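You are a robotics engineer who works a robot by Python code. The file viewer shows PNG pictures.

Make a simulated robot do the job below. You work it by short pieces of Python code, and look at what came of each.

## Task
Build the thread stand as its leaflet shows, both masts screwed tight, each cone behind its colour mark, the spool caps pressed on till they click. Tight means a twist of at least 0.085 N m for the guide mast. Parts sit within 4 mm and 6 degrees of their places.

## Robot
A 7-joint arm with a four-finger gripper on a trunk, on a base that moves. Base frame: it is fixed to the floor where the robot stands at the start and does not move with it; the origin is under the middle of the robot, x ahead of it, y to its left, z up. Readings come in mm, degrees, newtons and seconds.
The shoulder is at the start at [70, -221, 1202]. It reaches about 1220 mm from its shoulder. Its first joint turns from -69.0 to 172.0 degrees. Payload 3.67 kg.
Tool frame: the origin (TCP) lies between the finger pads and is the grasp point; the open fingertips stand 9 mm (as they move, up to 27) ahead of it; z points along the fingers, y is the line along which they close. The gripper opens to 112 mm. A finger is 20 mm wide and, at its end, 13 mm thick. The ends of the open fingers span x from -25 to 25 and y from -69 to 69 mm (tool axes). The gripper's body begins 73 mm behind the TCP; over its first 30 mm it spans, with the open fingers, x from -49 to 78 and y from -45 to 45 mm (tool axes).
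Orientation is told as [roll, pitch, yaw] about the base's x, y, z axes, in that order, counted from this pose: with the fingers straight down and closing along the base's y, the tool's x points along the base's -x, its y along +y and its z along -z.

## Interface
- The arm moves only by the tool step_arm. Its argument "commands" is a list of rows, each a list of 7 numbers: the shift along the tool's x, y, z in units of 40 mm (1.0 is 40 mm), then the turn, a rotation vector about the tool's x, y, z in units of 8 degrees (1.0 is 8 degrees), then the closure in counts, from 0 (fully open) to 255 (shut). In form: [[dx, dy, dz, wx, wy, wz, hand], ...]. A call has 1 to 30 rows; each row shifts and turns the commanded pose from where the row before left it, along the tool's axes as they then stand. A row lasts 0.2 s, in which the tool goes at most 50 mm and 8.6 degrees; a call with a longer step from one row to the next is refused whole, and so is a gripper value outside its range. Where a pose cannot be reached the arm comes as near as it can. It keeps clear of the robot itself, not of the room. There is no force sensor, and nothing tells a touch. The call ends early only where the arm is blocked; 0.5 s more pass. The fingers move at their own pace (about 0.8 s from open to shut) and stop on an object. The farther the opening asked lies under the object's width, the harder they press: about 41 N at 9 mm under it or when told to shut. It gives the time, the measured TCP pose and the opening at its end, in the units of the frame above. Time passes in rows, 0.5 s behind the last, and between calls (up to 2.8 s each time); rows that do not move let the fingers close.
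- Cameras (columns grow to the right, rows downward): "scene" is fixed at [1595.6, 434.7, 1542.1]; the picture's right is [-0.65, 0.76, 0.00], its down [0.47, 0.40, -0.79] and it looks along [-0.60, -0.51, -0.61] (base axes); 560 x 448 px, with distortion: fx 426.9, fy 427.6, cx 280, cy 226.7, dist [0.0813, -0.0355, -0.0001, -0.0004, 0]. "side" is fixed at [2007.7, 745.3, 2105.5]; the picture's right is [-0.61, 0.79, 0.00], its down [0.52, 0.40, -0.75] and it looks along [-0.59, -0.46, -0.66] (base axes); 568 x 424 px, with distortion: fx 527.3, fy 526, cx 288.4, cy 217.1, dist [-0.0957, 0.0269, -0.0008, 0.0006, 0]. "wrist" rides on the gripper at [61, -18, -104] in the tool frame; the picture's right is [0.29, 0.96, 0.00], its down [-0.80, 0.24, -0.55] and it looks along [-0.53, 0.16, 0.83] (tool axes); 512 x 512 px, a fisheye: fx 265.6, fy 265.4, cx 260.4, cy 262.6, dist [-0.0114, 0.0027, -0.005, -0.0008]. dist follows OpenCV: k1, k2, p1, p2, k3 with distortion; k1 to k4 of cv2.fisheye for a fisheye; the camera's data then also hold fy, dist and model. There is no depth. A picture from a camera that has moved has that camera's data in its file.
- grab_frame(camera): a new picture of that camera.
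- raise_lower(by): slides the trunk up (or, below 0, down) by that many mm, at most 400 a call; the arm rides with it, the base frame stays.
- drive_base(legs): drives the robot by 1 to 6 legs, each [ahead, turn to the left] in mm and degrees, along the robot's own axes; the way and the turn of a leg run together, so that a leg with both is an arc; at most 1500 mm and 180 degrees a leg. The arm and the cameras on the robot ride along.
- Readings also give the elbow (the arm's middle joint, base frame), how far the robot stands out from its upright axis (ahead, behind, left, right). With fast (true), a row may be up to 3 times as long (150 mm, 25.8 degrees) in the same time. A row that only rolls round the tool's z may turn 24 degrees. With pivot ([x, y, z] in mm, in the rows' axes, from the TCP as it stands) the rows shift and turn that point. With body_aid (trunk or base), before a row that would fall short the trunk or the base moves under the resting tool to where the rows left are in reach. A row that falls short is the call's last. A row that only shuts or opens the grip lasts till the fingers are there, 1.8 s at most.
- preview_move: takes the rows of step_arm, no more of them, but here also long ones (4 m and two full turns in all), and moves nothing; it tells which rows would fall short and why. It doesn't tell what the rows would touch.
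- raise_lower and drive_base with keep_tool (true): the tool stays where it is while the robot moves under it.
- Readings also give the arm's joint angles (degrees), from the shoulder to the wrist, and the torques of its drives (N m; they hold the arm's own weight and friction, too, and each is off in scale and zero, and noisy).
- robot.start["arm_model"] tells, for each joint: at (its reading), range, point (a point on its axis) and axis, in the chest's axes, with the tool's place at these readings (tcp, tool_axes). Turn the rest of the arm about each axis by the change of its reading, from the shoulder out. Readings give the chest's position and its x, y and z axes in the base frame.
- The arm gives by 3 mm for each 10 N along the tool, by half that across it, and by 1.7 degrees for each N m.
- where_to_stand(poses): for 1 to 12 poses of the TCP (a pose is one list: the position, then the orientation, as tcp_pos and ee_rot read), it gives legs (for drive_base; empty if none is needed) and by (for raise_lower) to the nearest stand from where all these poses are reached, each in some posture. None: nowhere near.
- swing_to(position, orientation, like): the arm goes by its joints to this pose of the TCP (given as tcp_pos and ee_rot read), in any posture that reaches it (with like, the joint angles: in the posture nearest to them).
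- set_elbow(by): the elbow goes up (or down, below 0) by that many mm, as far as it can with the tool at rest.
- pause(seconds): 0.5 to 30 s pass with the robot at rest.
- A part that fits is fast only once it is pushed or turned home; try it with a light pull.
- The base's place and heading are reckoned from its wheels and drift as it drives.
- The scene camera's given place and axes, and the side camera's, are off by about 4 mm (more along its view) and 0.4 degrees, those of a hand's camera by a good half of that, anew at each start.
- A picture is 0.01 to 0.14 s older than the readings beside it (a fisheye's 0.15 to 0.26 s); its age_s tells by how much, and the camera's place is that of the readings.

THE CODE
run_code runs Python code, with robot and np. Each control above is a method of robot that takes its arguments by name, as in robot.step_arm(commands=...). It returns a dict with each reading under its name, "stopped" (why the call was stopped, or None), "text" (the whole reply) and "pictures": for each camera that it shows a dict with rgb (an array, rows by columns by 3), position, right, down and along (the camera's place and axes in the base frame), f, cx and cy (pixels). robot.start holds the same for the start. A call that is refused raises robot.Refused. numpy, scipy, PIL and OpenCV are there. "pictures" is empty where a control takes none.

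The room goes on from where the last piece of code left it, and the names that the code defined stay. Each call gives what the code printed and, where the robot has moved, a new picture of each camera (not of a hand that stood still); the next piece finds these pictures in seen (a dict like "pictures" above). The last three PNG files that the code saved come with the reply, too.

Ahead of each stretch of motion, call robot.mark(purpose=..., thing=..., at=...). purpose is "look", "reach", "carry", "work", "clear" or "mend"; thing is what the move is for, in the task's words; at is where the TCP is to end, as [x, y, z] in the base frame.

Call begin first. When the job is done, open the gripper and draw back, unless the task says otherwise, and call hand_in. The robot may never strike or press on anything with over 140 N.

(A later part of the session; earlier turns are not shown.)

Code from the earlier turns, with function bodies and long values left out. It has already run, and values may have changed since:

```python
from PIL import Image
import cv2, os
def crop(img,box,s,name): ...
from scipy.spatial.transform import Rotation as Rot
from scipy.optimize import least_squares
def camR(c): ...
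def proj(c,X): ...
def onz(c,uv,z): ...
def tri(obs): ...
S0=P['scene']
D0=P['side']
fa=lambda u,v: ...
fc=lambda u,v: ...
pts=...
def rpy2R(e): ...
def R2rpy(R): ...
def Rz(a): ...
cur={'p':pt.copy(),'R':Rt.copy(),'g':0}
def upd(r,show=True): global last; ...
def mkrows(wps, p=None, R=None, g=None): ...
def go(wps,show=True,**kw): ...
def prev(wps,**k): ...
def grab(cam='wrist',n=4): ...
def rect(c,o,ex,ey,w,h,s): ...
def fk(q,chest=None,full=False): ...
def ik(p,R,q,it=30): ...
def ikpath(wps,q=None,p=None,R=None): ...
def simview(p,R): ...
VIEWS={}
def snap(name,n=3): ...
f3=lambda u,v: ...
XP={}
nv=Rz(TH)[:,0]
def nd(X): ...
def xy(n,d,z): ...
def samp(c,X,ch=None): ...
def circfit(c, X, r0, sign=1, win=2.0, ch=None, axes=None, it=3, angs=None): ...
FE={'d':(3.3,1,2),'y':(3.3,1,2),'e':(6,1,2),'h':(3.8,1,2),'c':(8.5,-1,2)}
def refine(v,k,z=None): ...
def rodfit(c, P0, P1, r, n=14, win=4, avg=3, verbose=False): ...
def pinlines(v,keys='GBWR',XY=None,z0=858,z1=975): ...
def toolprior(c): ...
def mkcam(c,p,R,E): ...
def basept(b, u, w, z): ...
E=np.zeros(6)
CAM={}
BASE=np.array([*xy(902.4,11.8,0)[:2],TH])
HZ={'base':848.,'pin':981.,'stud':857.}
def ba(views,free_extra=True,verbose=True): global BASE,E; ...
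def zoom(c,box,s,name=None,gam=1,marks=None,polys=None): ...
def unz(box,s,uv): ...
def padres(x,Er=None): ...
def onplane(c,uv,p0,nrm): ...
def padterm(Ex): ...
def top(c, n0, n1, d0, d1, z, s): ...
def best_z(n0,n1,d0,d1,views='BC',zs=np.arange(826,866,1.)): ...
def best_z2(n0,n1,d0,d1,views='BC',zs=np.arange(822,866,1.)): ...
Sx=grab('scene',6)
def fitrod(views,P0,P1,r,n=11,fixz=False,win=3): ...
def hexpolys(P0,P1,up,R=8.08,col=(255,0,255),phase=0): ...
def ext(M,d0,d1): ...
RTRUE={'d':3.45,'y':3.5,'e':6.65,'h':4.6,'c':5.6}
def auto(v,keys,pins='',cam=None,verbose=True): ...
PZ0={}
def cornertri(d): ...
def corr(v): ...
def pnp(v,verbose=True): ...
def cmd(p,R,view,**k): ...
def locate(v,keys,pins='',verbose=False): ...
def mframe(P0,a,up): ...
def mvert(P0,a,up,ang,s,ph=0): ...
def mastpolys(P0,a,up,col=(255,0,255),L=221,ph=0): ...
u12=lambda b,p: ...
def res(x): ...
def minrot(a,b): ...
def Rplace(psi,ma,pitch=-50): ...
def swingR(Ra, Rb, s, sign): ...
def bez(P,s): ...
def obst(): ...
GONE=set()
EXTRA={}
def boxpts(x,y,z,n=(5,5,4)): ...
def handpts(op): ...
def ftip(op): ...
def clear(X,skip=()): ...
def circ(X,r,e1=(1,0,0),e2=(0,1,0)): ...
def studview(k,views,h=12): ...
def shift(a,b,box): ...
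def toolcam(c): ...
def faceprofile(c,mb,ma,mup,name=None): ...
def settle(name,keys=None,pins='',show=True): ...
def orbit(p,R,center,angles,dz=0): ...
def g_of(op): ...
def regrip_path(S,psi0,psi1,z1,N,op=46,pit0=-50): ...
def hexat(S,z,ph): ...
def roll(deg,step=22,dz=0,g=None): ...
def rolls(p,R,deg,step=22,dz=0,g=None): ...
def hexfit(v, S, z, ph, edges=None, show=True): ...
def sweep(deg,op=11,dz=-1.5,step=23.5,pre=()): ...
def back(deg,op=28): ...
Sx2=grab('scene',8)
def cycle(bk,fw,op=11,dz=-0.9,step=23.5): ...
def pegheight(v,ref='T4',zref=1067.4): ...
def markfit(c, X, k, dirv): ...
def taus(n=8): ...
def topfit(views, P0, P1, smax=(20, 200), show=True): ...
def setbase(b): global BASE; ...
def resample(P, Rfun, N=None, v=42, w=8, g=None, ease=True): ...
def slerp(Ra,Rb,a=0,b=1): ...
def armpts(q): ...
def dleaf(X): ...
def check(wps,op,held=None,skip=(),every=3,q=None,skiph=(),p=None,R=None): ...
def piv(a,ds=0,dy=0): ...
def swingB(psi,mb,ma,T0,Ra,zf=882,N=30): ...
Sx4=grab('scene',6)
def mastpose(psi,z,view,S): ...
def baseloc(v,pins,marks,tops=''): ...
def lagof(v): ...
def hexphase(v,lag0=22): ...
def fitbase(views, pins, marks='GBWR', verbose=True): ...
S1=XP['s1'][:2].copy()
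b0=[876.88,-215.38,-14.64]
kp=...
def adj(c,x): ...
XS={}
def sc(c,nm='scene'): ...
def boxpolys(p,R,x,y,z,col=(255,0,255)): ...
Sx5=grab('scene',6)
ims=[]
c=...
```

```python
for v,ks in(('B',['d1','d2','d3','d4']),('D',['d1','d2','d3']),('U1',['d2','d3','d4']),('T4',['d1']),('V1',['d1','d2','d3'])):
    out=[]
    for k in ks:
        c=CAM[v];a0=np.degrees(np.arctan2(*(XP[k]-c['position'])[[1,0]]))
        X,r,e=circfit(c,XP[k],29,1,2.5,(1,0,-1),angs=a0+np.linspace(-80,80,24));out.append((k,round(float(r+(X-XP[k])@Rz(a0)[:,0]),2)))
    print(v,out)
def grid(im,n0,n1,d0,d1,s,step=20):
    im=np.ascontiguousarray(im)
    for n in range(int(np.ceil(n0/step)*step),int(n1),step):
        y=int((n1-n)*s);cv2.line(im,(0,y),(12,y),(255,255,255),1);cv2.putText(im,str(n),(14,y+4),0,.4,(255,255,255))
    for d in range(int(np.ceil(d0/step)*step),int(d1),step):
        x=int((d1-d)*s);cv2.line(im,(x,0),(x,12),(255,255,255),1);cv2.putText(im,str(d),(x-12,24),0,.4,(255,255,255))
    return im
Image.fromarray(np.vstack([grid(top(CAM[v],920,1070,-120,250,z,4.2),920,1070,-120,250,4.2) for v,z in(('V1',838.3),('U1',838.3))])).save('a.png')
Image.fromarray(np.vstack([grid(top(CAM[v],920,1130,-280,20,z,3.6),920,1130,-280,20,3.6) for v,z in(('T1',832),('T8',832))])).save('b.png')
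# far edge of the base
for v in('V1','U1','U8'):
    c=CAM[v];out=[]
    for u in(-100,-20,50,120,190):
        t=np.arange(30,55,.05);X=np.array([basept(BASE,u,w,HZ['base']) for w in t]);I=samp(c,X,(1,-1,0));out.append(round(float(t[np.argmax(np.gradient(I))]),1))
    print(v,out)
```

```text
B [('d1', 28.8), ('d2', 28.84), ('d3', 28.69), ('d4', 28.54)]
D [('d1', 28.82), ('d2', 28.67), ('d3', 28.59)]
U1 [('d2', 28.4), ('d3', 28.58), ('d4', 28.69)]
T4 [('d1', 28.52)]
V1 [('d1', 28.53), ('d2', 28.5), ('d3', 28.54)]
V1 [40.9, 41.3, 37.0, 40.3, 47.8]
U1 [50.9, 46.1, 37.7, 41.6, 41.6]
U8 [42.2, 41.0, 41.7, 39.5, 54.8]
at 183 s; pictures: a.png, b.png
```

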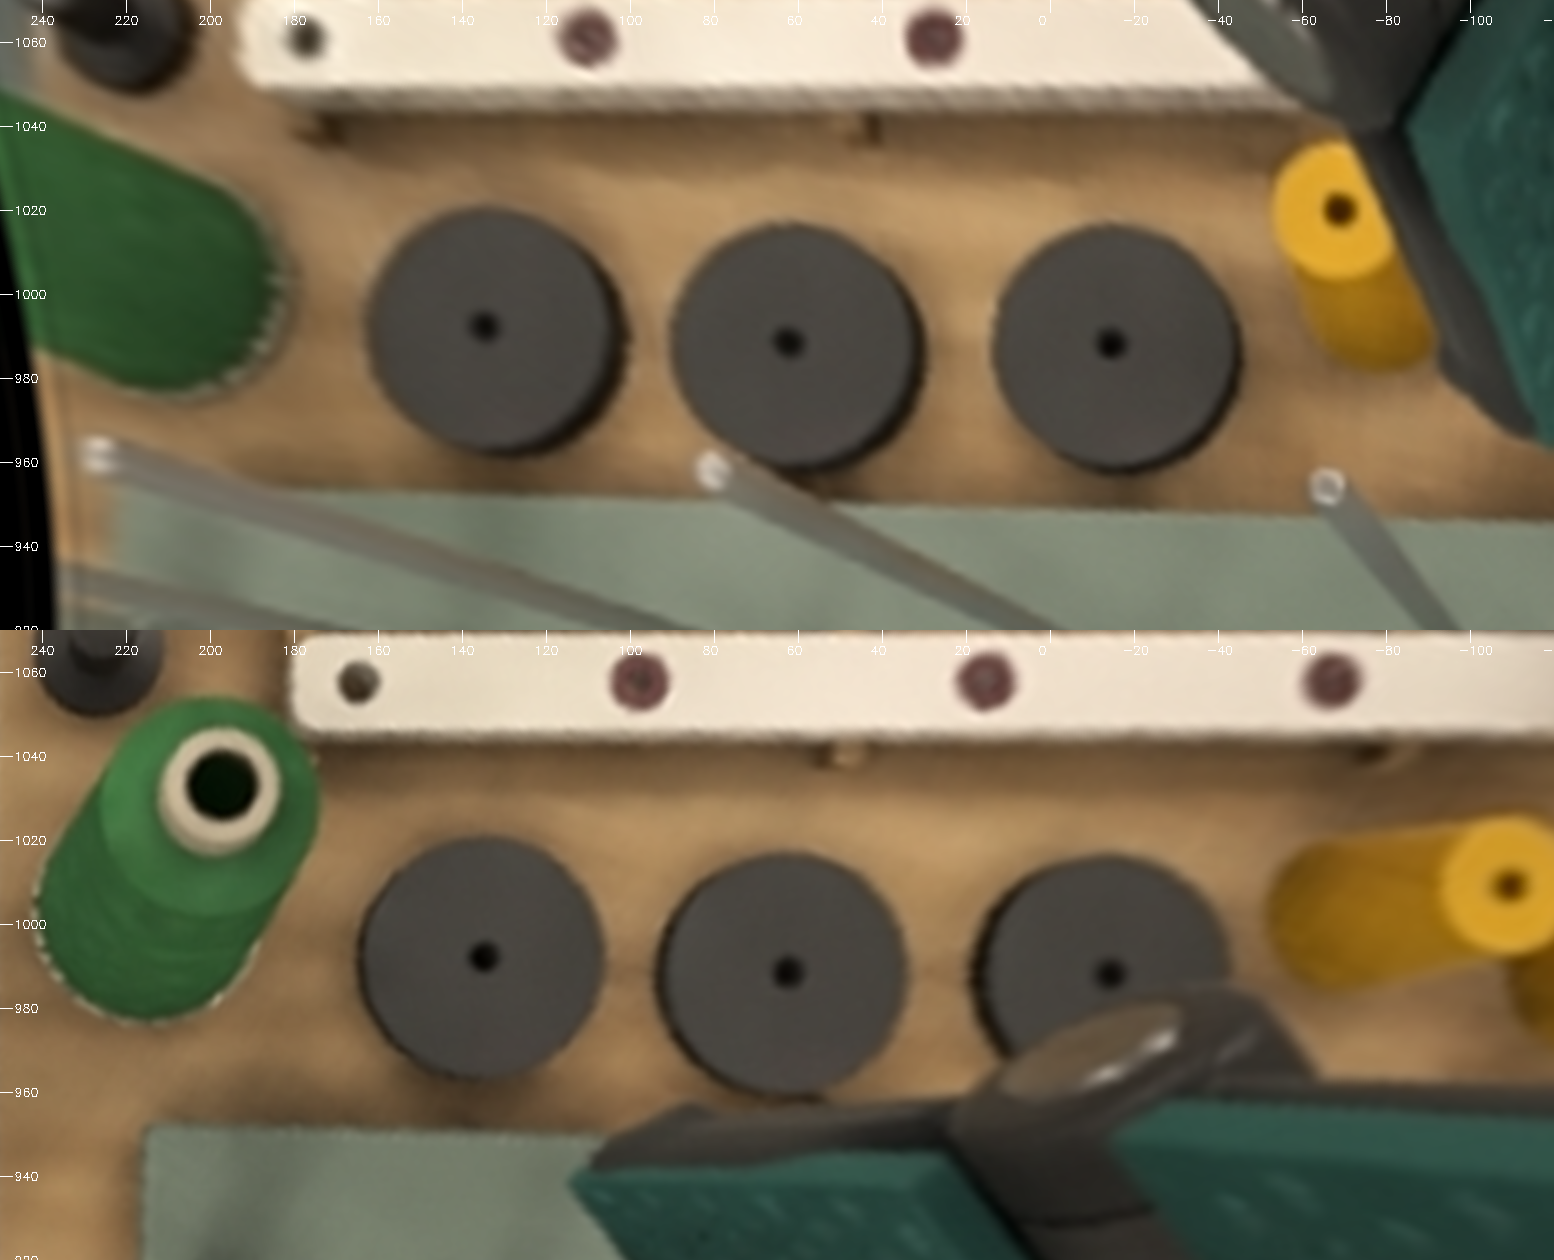

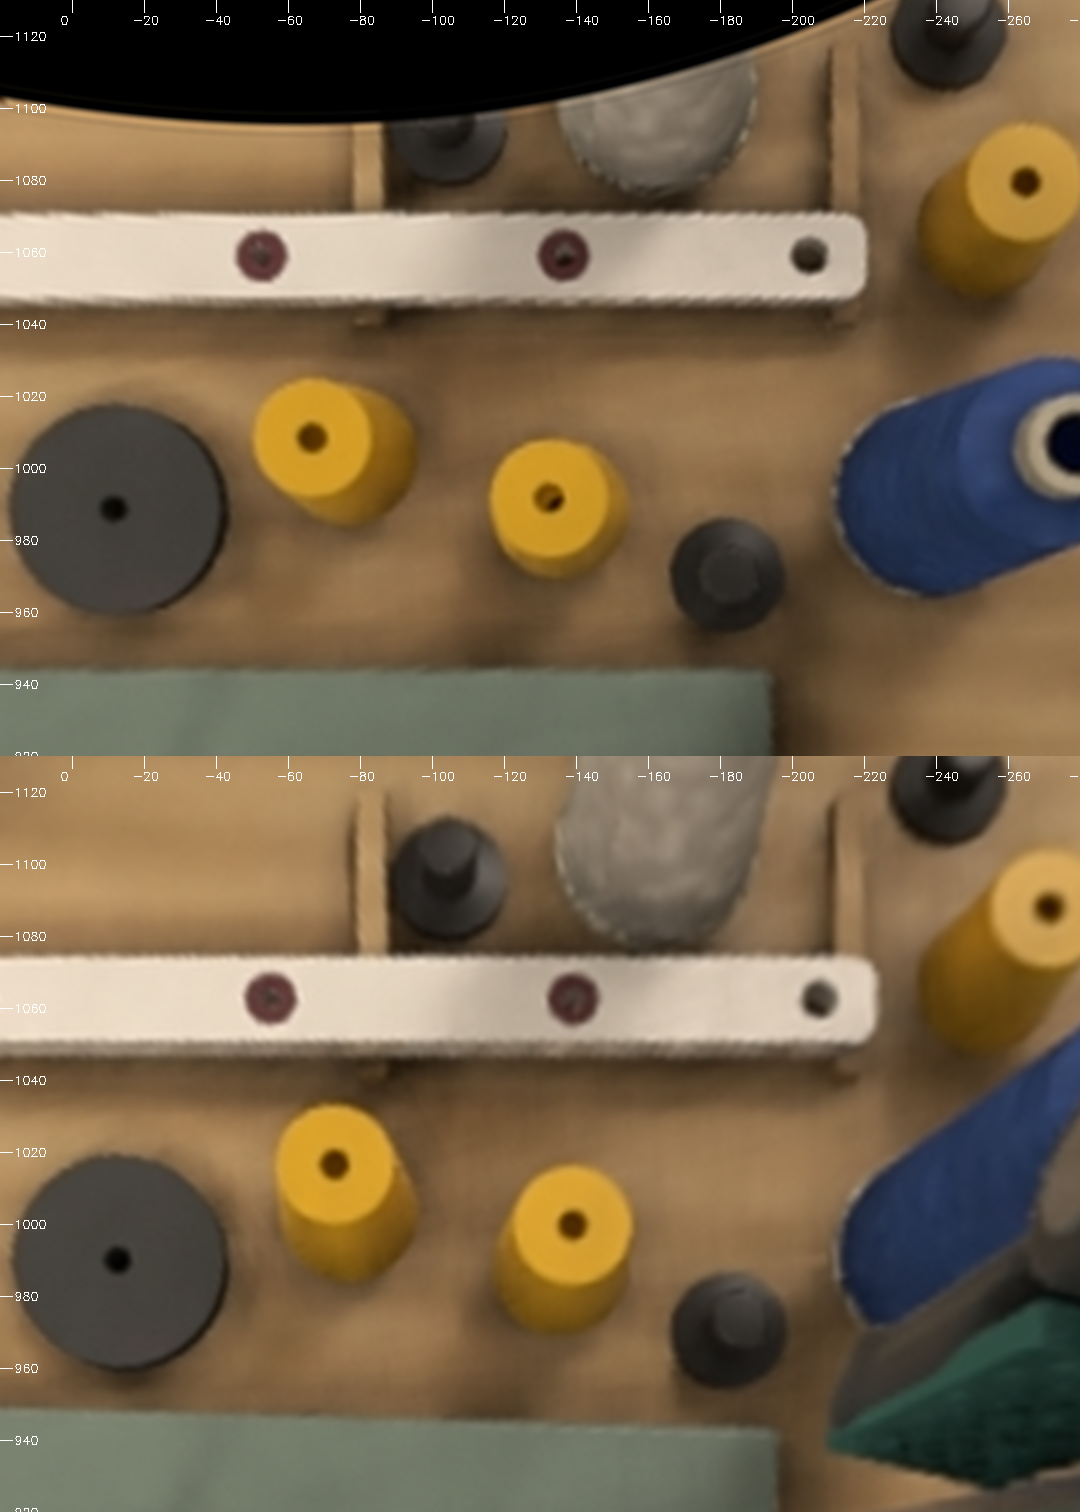

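```python
def handpts(op):
    tip=ftip(op);h=op/2;P=[]
    for s in(-1,1):
        P.append(boxpts((-25,25),(s*h,s*(h+13)),(tip-48,tip),(11,3,7)))
        P.append(boxpts((-29,29),(s*(h+3),s*(h+21)),(tip-60,tip-44),(11,3,3)))
        for t in np.linspace(0,1,5): P.append(boxpts((-25,25),(s*((h+2)*(1-t)+22*t),s*((h+21)*(1-t)+44*t)),((tip-52)*(1-t)-76*t,)*2,(8,3,1)))
    P.append(boxpts((-29,29),(-45,45),(-135,-73),(11,16,8)));P.append(boxpts((-49,-29),(-25,25),(-122,-73),(4,10,6)))
    P.append(boxpts((48,86),(-38,2),(-138,-90),(8,8,6)));P.append(boxpts((29,60),(-25,0),(-140,-115),(5,4,3)))
    a=np.linspace(0,2*np.pi,36);P+= [np.c_[r*np.cos(a),r*np.sin(a),np.full(36,z)] for z,r in((-140,36),(-155,36),(-170,42),(-185,45),(-200,52),(-220,56))]
    return np.vstack(P)
def yawof(R): return R2rpy(R)[2]
def Rv(yaw): return rpy2R((0,0,yaw))
def fly(P,dyaw=0,win=(0,1),g=None,v=44,R=None,ease=(.7,.5),wmax=22.5):
    # Bezier flight with a pure roll (dyaw: counter-clockwise from above) inside the window of path length
    R=cur['R'] if R is None else R
    S=np.linspace(0,1,400);X=np.array([bez(P,s) for s in S]);L=np.r_[0,np.cumsum(np.linalg.norm(np.diff(X,axis=0),axis=1))];U=L/L[-1]
    yaw=dyaw*np.clip((U-win[0])/(win[1]-win[0]),0,1)
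    cost=np.r_[0,np.cumsum(np.maximum(np.diff(L)/v,np.abs(np.diff(yaw))/wmax))]
    n=1
    while True:
        wt=np.ones(n)
        if n>2: wt[0]=ease[0];wt[-1]=ease[1]
        if wt.sum()>=cost[-1]:break
        n+=1
    cs=np.cumsum(wt)/wt.sum()*cost[-1]
    return [dict(p=bez(P,np.interp(x,cost,S)),R=R@Rz(-np.interp(x,cost,yaw)),n=1,**({} if g is None else {'g':g})) for x in cs]
def up(z,p=None): p=np.array(cur['p'] if p is None else p,float);p[2]=z;return p
print(R2rpy(cur['R']))
OFF=np.array([1.8,-0.3,-2.6])
YD=165.5-3   # pick-up heading for the discs
pre=np.r_[XP['d1'][:2],897]-OFF
p0=cur['p']+[0,0,62]
w1=[dict(g=g_of(45),n=1),dict(p=cur['p']+[0,0,25],n=1),dict(p=p0,n=1)]
w2=fly([p0,p0+[0,0,45],up(1160,pre)+nv*10,up(1060,pre)+nv*10,pre],YD-yawof(cur['R']),(.1,.72),g=g_of(62))
check(w1,45,every=0);check(w2,62,None,every=1,p=p0);prev(w1+w2)
```

```text
[  0.    0.  -60.5]
min joint margin 3 hand (12, 'mastA') held (999, '') arm (79, 'mastA') leaflet 386.0
0 [ 909. -156. 1131.] [  0.   0. -61.] step 29 0.0 q [168.  20.  -7. 122. -26. -45.  67.] hand (24, 'mastA') held (999, '') arm (162, 'mastA') elbow z 1669.0
1 [ 923. -134. 1137.] [  0.   0. -41.] step 26 19.1 q [166.  24.  -2. 120. -31. -48.  55.] hand (29, 'mastA') held (999, '') arm (170, 'mastA') elbow z 1654.0
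2 [ 935. -114. 1136.] [  0.   0. -19.] step 23 22.4 q [164.  28.   4. 119. -37. -52.  40.] hand (30, 'mastA') held (999, '') arm (174, 'mastA') elbow z 1632.0
3 [ 947.  -94. 1132.] [0. 0. 3.] step 23 22.4 q [161.  32.  10. 117. -43. -55.  24.] hand (45, 'mastA') held (999, '') arm (177, 'mastA') elbow z 1607.0
4 [ 958.  -76. 1123.] [ 0.  0. 26.] step 23 22.4 q [157.  36.  16. 116. -48. -58.   7.] hand (74, 'mastA') held (999, '') arm (177, 'mastA') elbow z 1580.0
5 [ 968.  -59. 1110.] [ 0.  0. 48.] step 23 22.4 q [152.  38.  22. 115. -52. -60. -11.] hand (100, 'mastA') held (999, '') arm (175, 'mastA') elbow z 1553.0
6 [ 976.  -45. 1093.] [ 0.  0. 70.] step 23 22.4 q [147.  40.  26. 114. -56. -61. -30.] hand (95, 'pinB') held (999, '') arm (171, 'mastA') elbow z 1527.0
7 [ 982.  -35. 1074.] [ 0.  0. 93.] step 23 22.4 q [143.  42.  30. 113. -60. -62. -49.] hand (76, 'pinB') held (999, '') arm (164, 'mastA') elbow z 1501.0
8 [ 986.  -27. 1052.] [  0.   0. 115.] step 23 22.4 q [139.  43.  34. 113. -63. -63. -69.] hand (59, 'pinB') held (999, '') arm (155, 'mastA') elbow z 1476.0
9 [ 988.  -22. 1030.] [  0.   0. 138.] step 23 22.4 q [135.  44.  37. 113. -66. -63. -90.] hand (53, 'pinB') held (999, '') arm (146, 'mastA') elbow z 1453.0
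10 [ 990.  -18. 1007.] [  0.   0. 160.] step 23 22.4 q [ 131.   45.   39.  113.  -70.  -64. -110.] hand (59, 'pinB') held (999, '') arm (136, 'mastA') elbow z 1430.0
11 [989. -16. 965.] [  0.   0. 162.] step 42 2.5 q [ 128.   45.   38.  113.  -72.  -60. -111.] hand (57, 'pinB') held (999, '') arm (119, 'mastA') elbow z 1415.0
12 [987. -15. 921.] [  0.   0. 162.] step 44 0.0 q [ 124.   44.   37.  112.  -75.  -57. -110.] hand (36, 'pinB') held (999, '') arm (83, 'pinB') elbow z 1398.0
13 [986. -15. 900.] [  0.   0. 162.] step 22 0.0 q [ 123.   43.   37.  112.  -77.  -55. -109.] hand (31, 'pinB') held (999, '') arm (65, 'pinB') elbow z 1389.0
min joint margin 2 hand (24, 'mastA') held (999, '') arm (65, 'pinB') leaflet 267.0
17 every row is in reach
at 183 s; pictures: scene, wrist, side
```

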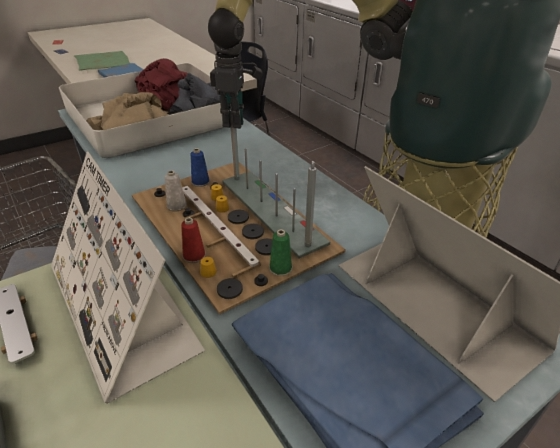

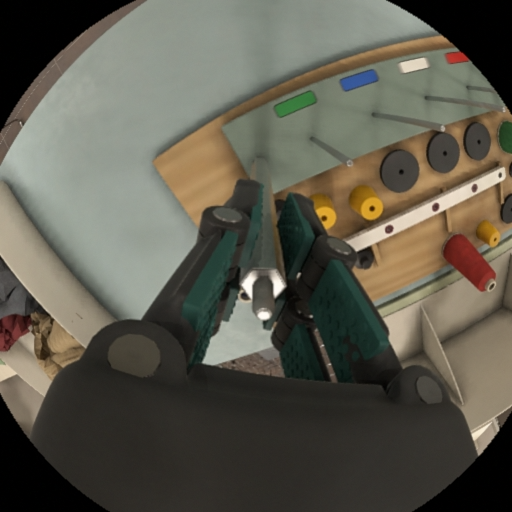

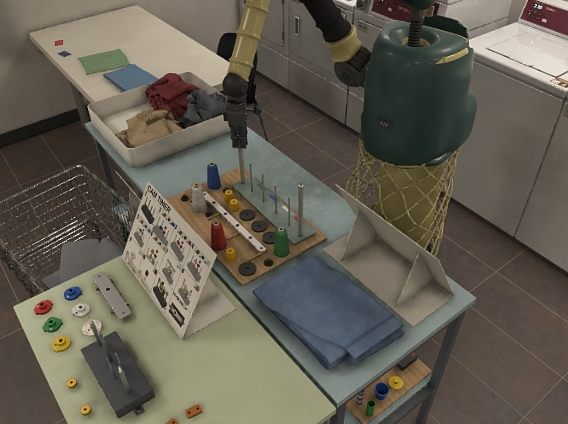

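```python
import inspect
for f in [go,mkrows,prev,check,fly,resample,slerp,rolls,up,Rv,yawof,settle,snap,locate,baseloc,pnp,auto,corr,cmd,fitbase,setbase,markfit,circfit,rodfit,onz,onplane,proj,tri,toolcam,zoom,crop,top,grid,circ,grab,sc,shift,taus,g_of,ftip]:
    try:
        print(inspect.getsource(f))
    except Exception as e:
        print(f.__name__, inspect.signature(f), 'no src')
print(cur)
print(len(w1),len(w2))
print({k:np.round(v,1).tolist() for k,v in XP.items()})
```

```text
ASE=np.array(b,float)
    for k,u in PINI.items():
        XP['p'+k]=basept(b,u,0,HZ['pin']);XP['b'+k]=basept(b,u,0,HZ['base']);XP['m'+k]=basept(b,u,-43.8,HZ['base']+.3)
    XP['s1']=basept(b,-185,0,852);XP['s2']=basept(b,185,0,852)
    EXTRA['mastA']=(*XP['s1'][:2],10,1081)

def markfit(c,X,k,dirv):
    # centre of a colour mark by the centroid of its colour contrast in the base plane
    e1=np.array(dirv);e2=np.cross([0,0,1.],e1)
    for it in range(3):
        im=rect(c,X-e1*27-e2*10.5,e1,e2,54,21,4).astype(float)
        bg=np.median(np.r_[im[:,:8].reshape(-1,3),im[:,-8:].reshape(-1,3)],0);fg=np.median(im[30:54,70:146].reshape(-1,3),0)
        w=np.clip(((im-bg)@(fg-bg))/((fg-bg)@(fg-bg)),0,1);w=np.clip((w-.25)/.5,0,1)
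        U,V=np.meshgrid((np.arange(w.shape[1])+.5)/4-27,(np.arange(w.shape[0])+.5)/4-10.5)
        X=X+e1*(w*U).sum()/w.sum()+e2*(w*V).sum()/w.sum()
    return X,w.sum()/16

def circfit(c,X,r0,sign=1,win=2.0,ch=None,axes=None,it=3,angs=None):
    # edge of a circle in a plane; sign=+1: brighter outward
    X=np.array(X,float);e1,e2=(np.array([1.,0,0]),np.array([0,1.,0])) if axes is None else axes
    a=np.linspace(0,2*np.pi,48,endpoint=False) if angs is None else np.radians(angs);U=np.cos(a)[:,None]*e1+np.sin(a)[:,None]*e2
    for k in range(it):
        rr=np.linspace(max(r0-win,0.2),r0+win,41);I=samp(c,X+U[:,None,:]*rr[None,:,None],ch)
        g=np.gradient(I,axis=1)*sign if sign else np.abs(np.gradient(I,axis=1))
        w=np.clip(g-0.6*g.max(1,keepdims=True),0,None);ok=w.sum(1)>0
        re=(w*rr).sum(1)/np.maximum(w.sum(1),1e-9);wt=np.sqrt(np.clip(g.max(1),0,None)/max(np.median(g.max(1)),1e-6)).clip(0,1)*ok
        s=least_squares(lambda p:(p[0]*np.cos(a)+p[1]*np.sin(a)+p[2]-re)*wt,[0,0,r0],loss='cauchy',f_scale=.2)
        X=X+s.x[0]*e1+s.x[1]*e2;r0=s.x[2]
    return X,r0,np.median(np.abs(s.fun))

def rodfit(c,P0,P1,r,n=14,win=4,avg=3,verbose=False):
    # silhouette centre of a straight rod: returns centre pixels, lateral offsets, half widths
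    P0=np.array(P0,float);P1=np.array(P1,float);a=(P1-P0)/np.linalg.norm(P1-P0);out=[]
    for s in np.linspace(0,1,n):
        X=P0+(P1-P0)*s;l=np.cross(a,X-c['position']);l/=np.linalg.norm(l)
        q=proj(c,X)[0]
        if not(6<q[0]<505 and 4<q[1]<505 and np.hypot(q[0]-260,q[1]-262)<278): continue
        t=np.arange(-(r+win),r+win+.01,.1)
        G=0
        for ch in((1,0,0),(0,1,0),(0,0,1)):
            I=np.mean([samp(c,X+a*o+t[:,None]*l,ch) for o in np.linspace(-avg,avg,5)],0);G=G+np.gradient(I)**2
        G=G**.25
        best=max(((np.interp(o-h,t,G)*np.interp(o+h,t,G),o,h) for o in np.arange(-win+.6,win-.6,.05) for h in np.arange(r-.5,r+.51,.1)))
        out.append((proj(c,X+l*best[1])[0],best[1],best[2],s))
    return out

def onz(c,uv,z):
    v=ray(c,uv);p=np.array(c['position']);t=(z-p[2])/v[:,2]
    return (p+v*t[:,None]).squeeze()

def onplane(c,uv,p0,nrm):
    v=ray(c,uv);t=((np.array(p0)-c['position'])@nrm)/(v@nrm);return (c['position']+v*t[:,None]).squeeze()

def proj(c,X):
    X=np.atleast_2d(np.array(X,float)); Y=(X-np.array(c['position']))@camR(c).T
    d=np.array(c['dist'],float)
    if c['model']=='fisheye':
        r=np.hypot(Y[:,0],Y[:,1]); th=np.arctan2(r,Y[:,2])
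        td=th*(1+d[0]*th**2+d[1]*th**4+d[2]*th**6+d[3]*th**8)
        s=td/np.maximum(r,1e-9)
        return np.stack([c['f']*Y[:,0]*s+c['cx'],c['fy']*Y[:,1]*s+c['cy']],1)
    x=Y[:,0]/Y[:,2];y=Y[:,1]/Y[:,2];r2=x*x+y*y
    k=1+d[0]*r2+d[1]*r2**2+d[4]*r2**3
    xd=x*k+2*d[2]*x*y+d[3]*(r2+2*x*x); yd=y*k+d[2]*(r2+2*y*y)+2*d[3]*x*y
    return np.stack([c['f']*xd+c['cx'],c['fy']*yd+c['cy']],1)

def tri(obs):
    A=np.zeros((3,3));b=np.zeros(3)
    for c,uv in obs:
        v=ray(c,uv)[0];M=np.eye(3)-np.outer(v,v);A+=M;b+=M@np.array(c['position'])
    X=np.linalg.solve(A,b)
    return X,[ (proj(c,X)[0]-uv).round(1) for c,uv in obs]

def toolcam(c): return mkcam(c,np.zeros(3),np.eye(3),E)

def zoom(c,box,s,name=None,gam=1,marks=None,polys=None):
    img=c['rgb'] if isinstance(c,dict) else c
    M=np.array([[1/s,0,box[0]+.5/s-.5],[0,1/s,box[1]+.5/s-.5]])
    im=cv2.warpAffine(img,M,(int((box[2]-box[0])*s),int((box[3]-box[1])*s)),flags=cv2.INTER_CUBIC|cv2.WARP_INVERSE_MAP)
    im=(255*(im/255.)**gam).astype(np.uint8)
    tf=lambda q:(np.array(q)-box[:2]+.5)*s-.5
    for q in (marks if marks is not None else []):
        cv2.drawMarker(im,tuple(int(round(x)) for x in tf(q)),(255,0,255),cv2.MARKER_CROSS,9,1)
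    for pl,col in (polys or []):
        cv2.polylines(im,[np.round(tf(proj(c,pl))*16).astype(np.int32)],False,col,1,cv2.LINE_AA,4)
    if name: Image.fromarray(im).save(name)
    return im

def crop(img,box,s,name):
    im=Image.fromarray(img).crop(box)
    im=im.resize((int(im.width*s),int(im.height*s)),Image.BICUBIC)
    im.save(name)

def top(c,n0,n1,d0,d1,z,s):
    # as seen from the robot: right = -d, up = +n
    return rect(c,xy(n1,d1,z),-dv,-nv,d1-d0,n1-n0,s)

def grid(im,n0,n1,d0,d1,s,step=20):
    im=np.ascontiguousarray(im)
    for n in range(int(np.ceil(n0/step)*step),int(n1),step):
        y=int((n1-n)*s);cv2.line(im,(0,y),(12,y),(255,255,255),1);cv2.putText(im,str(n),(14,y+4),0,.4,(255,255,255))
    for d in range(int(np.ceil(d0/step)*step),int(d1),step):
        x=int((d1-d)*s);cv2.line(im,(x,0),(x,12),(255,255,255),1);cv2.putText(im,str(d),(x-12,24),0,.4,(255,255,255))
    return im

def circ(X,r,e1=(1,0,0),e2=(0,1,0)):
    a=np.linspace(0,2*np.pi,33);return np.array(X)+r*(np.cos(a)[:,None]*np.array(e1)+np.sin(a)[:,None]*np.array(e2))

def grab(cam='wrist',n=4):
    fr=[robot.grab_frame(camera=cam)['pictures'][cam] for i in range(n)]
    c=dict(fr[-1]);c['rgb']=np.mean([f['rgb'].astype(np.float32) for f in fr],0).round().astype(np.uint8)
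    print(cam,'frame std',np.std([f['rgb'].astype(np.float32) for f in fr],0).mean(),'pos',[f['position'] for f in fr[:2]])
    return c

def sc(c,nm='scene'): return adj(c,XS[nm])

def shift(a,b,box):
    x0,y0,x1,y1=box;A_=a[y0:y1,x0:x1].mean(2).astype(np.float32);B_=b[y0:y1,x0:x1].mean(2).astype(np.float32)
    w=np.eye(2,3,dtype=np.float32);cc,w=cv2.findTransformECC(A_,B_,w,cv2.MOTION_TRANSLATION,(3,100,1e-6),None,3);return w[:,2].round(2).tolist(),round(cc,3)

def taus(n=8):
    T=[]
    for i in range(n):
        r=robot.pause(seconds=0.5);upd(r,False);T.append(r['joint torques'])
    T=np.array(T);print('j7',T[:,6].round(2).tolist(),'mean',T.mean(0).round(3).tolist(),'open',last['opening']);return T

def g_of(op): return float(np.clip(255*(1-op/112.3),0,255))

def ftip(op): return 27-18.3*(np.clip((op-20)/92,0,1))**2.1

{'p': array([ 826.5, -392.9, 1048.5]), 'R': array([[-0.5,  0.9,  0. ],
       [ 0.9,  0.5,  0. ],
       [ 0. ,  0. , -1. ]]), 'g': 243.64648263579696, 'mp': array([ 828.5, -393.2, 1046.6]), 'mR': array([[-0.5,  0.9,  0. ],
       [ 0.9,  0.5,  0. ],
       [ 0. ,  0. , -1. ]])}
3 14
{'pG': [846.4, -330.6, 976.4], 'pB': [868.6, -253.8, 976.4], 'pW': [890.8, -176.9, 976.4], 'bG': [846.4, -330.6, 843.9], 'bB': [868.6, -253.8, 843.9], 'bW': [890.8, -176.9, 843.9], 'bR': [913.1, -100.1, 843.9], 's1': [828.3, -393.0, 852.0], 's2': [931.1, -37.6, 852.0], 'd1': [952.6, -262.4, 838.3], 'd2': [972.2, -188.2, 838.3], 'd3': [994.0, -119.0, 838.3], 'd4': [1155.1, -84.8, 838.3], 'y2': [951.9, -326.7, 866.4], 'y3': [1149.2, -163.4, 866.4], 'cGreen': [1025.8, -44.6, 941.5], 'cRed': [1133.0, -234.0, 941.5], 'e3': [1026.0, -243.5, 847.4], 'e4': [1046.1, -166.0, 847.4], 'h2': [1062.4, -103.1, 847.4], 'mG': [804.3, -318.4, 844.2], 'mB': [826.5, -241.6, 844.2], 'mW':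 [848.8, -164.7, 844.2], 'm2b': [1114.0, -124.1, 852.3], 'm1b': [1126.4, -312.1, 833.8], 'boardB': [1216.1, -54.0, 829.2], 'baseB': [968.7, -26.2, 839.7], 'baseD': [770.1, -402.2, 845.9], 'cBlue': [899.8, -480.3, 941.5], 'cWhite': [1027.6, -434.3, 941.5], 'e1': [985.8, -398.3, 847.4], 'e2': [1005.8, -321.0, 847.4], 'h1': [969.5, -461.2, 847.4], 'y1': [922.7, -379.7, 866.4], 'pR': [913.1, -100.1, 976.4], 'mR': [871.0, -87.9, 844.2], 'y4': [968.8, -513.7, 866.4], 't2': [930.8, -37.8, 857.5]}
at 183 s; pictures: none, as the robot has not moved
```

```python
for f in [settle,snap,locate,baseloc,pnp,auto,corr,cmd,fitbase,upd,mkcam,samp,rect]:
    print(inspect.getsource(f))
for w in w1+w2: print(np.round(w['p'],1),round(yawof(w['R']),1) if 'R' in w else None,w.get('g'),w.get('n'),w.get('v'))
print(E,OFF,HZ,PZ0,GONE,EXTRA)
```

```text
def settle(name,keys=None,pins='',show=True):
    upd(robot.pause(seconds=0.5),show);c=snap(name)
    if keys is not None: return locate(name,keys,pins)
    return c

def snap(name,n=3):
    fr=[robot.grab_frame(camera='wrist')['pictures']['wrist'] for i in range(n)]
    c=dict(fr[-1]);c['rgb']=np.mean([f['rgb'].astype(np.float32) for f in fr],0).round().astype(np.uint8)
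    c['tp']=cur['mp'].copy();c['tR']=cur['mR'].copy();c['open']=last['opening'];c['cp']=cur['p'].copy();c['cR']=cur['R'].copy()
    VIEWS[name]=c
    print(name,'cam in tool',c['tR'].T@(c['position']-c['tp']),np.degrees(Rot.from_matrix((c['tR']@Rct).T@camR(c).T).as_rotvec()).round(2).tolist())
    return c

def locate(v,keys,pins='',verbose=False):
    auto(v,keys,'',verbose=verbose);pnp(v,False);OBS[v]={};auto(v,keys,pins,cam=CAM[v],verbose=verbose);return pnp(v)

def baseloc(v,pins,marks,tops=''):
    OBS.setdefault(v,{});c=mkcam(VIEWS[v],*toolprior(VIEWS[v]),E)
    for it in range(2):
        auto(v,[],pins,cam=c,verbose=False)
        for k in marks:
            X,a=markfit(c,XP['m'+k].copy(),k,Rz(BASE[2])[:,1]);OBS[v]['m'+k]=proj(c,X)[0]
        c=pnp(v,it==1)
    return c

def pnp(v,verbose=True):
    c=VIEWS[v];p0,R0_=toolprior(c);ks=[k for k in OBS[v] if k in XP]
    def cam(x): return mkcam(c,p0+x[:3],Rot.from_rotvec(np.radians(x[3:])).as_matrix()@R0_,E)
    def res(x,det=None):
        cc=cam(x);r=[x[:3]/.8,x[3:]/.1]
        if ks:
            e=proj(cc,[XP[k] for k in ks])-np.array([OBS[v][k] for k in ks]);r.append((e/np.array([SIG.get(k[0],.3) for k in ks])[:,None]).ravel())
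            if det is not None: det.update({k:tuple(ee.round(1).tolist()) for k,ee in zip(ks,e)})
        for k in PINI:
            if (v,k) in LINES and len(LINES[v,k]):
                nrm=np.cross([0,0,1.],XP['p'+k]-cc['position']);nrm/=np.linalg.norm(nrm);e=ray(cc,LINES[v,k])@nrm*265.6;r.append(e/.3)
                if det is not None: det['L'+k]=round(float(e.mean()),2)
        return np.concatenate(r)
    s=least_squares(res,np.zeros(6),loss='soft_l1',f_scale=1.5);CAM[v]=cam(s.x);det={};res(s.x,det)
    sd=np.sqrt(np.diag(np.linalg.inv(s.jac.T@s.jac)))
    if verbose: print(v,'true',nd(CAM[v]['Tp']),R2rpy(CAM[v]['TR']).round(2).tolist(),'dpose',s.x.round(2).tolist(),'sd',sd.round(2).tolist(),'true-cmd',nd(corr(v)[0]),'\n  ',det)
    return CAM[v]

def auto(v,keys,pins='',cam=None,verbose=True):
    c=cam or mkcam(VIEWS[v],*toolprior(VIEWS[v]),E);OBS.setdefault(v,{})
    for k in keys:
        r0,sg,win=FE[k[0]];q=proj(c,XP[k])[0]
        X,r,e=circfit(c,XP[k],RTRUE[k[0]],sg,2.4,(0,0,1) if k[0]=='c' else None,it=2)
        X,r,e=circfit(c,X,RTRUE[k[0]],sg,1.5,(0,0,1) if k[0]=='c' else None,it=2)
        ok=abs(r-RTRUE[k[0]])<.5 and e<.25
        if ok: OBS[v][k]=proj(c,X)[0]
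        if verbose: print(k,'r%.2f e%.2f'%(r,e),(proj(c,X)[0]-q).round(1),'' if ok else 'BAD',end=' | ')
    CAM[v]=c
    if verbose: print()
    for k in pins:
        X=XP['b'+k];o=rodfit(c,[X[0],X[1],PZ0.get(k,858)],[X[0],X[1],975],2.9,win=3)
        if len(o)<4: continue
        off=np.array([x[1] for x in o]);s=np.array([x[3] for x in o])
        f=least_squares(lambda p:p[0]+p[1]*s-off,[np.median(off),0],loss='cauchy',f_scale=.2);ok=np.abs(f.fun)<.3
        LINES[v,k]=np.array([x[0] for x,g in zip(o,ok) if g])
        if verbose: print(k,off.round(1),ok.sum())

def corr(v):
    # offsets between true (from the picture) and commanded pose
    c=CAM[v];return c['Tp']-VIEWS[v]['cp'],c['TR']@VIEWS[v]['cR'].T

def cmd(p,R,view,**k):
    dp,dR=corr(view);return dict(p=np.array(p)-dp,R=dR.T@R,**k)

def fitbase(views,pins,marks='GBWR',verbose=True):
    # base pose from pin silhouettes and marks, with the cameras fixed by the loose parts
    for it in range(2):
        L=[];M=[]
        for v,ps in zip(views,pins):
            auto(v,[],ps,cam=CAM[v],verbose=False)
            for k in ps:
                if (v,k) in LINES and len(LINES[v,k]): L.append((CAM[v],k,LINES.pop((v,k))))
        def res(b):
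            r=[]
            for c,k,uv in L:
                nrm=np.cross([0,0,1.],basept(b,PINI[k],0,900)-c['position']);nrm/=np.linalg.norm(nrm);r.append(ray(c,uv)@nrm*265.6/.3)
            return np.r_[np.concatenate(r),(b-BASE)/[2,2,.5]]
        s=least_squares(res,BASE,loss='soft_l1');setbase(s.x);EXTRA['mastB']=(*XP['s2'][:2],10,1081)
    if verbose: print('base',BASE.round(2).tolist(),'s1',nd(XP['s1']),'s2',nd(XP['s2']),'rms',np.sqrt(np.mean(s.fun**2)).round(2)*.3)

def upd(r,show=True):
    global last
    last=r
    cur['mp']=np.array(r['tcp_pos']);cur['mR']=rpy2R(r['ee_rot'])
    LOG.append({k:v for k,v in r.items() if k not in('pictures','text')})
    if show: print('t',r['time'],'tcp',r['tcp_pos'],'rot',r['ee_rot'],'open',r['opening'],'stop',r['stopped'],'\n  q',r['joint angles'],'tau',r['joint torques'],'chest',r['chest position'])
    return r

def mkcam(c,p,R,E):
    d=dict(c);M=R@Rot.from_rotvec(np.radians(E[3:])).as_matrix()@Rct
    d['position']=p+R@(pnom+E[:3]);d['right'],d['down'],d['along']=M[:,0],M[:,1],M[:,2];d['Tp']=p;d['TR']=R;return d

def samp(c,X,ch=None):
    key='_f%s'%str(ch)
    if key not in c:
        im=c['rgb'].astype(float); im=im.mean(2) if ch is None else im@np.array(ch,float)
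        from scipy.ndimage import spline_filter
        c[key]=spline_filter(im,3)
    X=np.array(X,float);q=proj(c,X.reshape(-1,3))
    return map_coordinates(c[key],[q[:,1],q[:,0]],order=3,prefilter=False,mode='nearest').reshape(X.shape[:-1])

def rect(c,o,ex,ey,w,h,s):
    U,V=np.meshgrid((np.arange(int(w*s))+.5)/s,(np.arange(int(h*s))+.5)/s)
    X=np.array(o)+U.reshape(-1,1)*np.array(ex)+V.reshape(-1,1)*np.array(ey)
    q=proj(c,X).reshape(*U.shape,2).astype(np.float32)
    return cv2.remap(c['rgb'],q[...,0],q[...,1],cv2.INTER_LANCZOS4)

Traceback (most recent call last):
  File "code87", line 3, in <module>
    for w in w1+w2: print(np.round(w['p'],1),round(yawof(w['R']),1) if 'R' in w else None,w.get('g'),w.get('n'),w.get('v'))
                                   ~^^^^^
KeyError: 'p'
at 183 s; pictures: none, as the robot has not moved
```

```python
for w in w1+w2: print(np.round(nd(w['p']),1) if 'p' in w else None,round(yawof(w['R']),1) if 'R' in w else None,w.get('g'),w.get('n'),w.get('v'))
print(E,OFF,HZ,PZ0,GONE,EXTRA,RTRUE,FE)
rows,_,_,_=mkrows(w1+w2)
print(np.round(rows,2))
print(robot.preview_move(commands=rows)['text'])
s_=grab('scene',4); zoom(s_,(150,110,400,310),4,'s.png')
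```

```text
None None 152.81834372217273 1 None
[ 898.7 -172.7 1073.5] None None 1 None
[ 898.7 -172.7 1110.5] None None 1 None
[ 909.3 -155.5 1131.2] -60.5 114.21638468388247 1 None
[ 922.8 -133.5 1136.6] -41.4 114.21638468388247 1 None
[ 935.  -113.7 1136.2] -19.1 114.21638468388247 1 None
[ 946.9  -94.3 1131.7] 3.3 114.21638468388247 1 None
[ 958.   -75.9 1123. ] 25.7 114.21638468388247 1 None
[ 968.   -59.3 1110.1] 48.1 114.21638468388247 1 None
[ 976.1  -45.5 1093.4] 70.5 114.21638468388247 1 None
[ 982.1  -34.8 1073.7] 92.8 114.21638468388247 1 None
[ 986.1  -27.  1052.1] 115.2 114.21638468388247 1 None
[ 988.5  -21.8 1029.6] 137.6 114.21638468388247 1 None
[ 989.6  -18.5 1006.6] 160.0 114.21638468388247 1 None
[989.4 -15.6 965.2] 162.5 114.21638468388247 1 None
[987.5 -14.9 921.4] 162.5 114.21638468388247 1 None
[986.2 -14.9 899.6] 162.5 114.21638468388247 1 None
[-0.7 -0.9  5.4 -0.2  0.1 -0.1] [ 1.8 -0.3 -2.6] {'base': np.float64(843.932006027675), 'pin': np.float64(976.4084056447041), 'stud': np.float64(852.1318894309475)} {} set() {'mastA': (np.float64(828.3225365473295), np.float64(-393.0411212062663), 10, 1081), 'mastB': (np.float64(931.12573808662), np.float64(-37.60969075410159), 10, 1081)} {'d': 3.45, 'y': 3.5, 'e': 6.65, 'h': 4.6, 'c': 5.6} {'d': (3.3, 1, 2), 'y': (3.3, 1, 2), 'e': (6, 1, 2), 'h': (3.8, 1, 2), 'c': (6, 1, 1.8)}
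[[  0.    0.    0.    0.    0.    0.  152.8]
 [  0.    0.   -0.6   0.    0.    0.  152.8]
 [  0.    0.   -0.9   0.    0.    0.  152.8]
 [  0.1   0.5  -0.5   0.    0.    0.  114.2]
 [  0.2   0.6  -0.1   0.    0.   -2.4 114.2]
 [ -0.1   0.6   0.    0.    0.   -2.8 114.2]
 [ -0.3   0.5   0.1   0.    0.   -2.8 114.2]
 [ -0.4   0.3   0.2   0.    0.   -2.8 114.2]
 [ -0.5   0.2   0.3   0.    0.   -2.8 114.2]
 [ -0.4  -0.    0.4   0.    0.   -2.8 114.2]
 [ -0.3  -0.1   0.5   0.    0.   -2.8 114.2]
 [ -0.1  -0.1   0.5   0.    0.   -2.8 114.2]
 [ -0.1  -0.1   0.6   0.    0.   -2.8 114.2]
 [ -0.   -0.1   0.6   0.    0.   -2.8 114.2]
 [ -0.   -0.1   1.    0.    0.   -0.3 114.2]
 [ -0.1  -0.    1.1   0.    0.    0.  114.2]
 [ -0.    0.    0.6   0.    0.    0.  114.2]]
every row is in reach
scene frame std 0.60302854 pos [array([1595.6,  434.7, 1542.1]), array([1595.6,  434.7, 1542.1])]
at 183 s; pictures: scene, wrist, side, s.png
```

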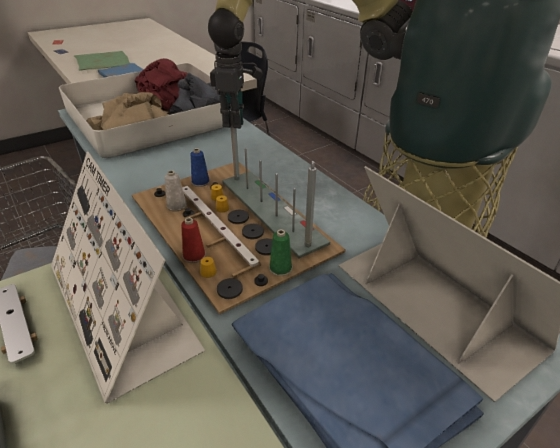

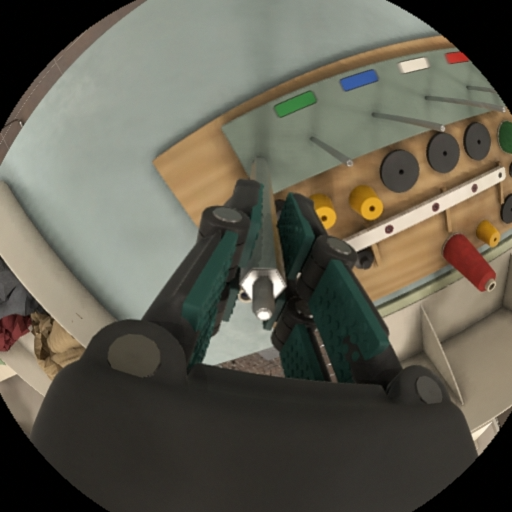

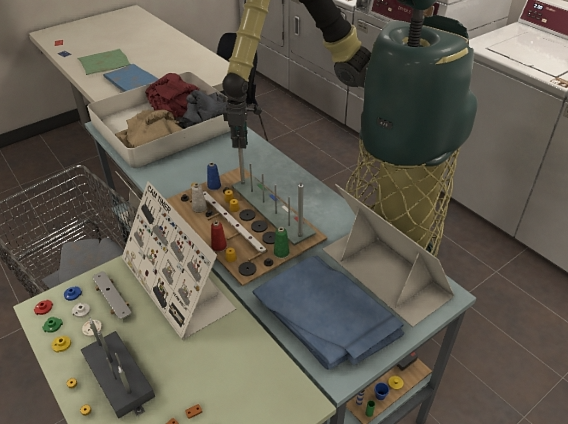

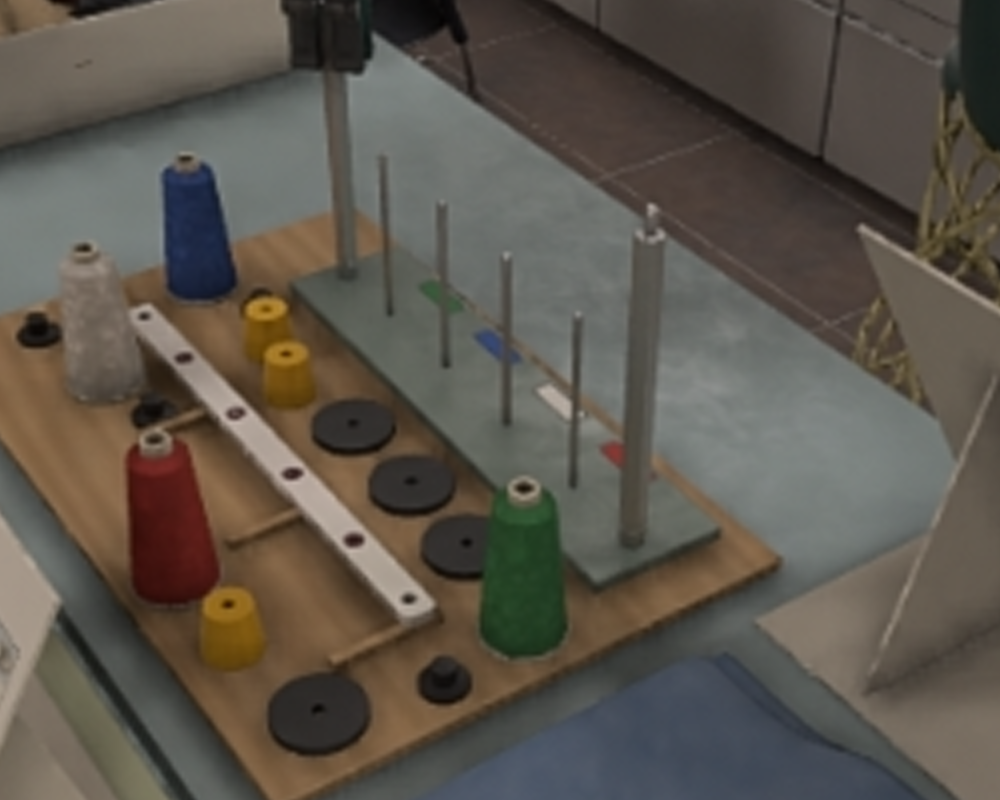

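```python
robot.mark(purpose='reach',thing='disc',at=[float(x) for x in (XP['d1']*[1,1,0]+[0,0,857])])
try:
    go(w1+w2)
    c=settle('D1',['d1','d2','d3','y2','y1','e1','e2','e3','e4'],'')
    zoom(c,(0,0,512,512),2,'w.png')
except robot.Refused as e:
    print('refused',e)
```

```text
refused row 5 steps farther than a row can; nothing moved
at 183 s; pictures: scene, wrist, side
```

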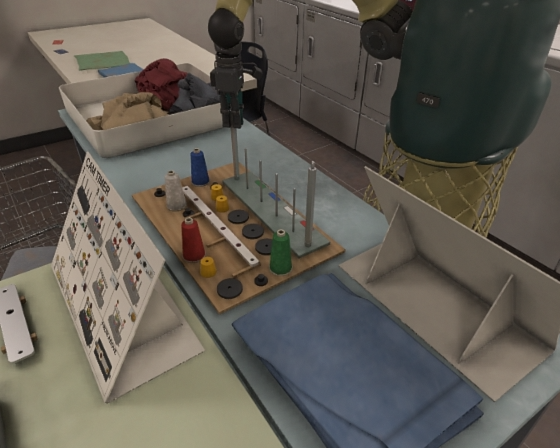

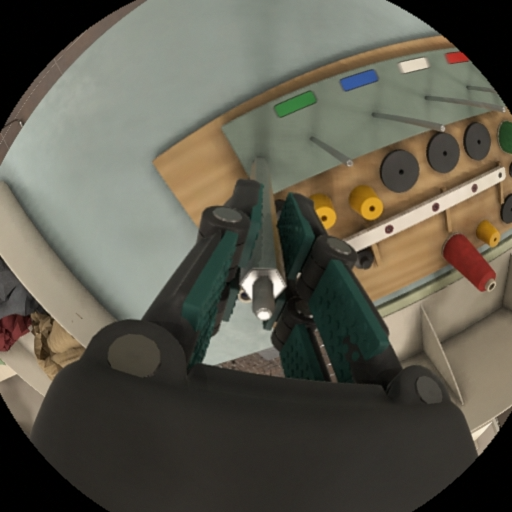

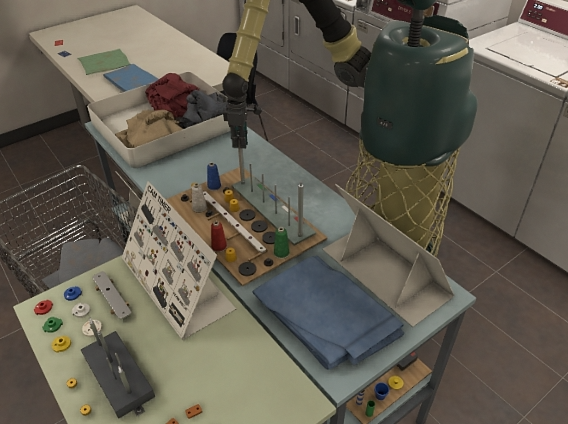

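```python
p0=cur['p'].copy();pg=XP['d1']*[1,1,0]+[0,0,897]-OFF
pts=[p0,up(1110)]+[w['p'] for w in w2[:-1]]+[pg]
from scipy.interpolate import CubicSpline,PchipInterpolator
def spath(pts,n=400):
    pts=np.array(pts);s=np.r_[0,np.cumsum(np.linalg.norm(np.diff(pts,axis=0),axis=1))]
    f=PchipInterpolator(s,pts);S=np.linspace(0,s[-1],n);X=f(S);L=np.r_[0,np.cumsum(np.linalg.norm(np.diff(X,axis=0),axis=1))];return X,L
X,L=spath(pts);print(L[-1])
N=29;yaw=np.minimum(np.arange(1,N+1)*8.5,223)
# path length per row: even while rolling, a little longer at the end
st=np.r_[np.full(24,(L[-1]-24-30-40-40-20)/24),24,30,40,40,20];Ls=np.cumsum(st)
W=[dict(g=g_of(45))]+[dict(p=np.array([np.interp(l,L,X[:,i]) for i in range(3)]),R=cur['R']@Rz(-y),n=1,g=g_of(45 if i<5 else 62)) for i,(l,y) in enumerate(zip(Ls,yaw))]
check(W[1:6],45,skip=('mastA',),every=0);check(W[1:],62,every=2)
print(yawof(W[-1]['R']))
prev(W)
```

```text
435.00241888579654
min joint margin 2 hand (58, 'pinG') held (999, '') arm (91, 'mastA') leaflet 396.0
0 [ 899. -173. 1060.] [  0.   0. -52.] step 12 8.5 q [163.  23.  -9. 126. -32. -37.  62.] hand (21, 'mastA') held (999, '') arm (91, 'mastA') elbow z 1646.0
2 [ 899. -173. 1084.] [  0.   0. -35.] step 12 8.5 q [166.  27.  -7. 125. -37. -42.  50.] hand (21, 'mastA') held (999, '') arm (114, 'mastA') elbow z 1640.0
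4 [ 899. -173. 1107.] [  0.   0. -18.] step 12 8.5 q [168.  31.  -4. 124. -42. -48.  37.] hand (21, 'mastA') held (999, '') arm (138, 'mastA') elbow z 1628.0
6 [ 905. -163. 1126.] [ 0.  0. -1.] step 12 8.5 q [169.  35.   0. 123. -45. -53.  24.] hand (23, 'mastA') held (999, '') arm (157, 'mastA') elbow z 1613.0
8 [ 916. -145. 1135.] [ 0.  0. 16.] step 12 8.5 q [167.  38.   6. 121. -47. -57.  11.] hand (29, 'mastA') held (999, '') arm (167, 'mastA') elbow z 1596.0
10 [ 928. -125. 1136.] [ 0.  0. 33.] step 12 8.5 q [164.  40.  11. 120. -50. -60.  -2.] hand (40, 'mastA') held (999, '') arm (172, 'mastA') elbow z 1578.0
12 [ 940. -105. 1135.] [ 0.  0. 50.] step 12 8.5 q [160.  42.  16. 118. -52. -62. -16.] hand (56, 'mastA') held (999, '') arm (176, 'mastA') elbow z 1561.0
14 [ 952.  -86. 1128.] [ 0.  0. 67.] step 12 8.5 q [156.  43.  21. 117. -54. -64. -30.] hand (62, 'mastA') held (999, '') arm (177, 'mastA') elbow z 1544.0
16 [ 963.  -68. 1118.] [ 0.  0. 84.] step 12 8.5 q [151.  43.  26. 115. -56. -64. -44.] hand (68, 'mastA') held (999, '') arm (177, 'mastA') elbow z 1528.0
18 [ 972.  -52. 1103.] [  0.   0. 101.] step 12 8.5 q [147.  44.  29. 114. -58. -65. -59.] hand (80, 'mastA') held (999, '') arm (173, 'mastA') elbow z 1510.0
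20 [ 979.  -40. 1084.] [  0.   0. 118.] step 12 8.5 q [143.  44.  32. 113. -61. -65. -74.] hand (88, 'pinB') held (999, '') arm (168, 'mastA') elbow z 1493.0
22 [ 984.  -31. 1063.] [  0.   0. 135.] step 12 8.5 q [139.  44.  35. 113. -63. -65. -89.] hand (75, 'pinB') held (999, '') arm (160, 'mastA') elbow z 1474.0
24 [ 989.  -22. 1029.] [  0.   0. 152.] step 24 8.5 q [ 135.   45.   37.  113.  -67.  -63. -104.] hand (61, 'pinB') held (999, '') arm (145, 'mastA') elbow z 1452.0
26 [989. -15. 960.] [  0.   0. 162.] step 40 2.0 q [ 128.   44.   37.  113.  -72.  -59. -112.] hand (57, 'pinW') held (999, '') arm (116, 'pinB') elbow z 1421.0
28 [986. -15. 900.] [  0.   0. 162.] step 20 0.0 q [ 124.   42.   35.  112.  -76.  -54. -109.] hand (31, 'pinB') held (999, '') arm (65, 'pinB') elbow z 1397.0
min joint margin 1 hand (21, 'mastA') held (999, '') arm (65, 'pinB') leaflet 267.0
162.5
30 every row is in reach
at 183 s; pictures: scene, wrist, side
```

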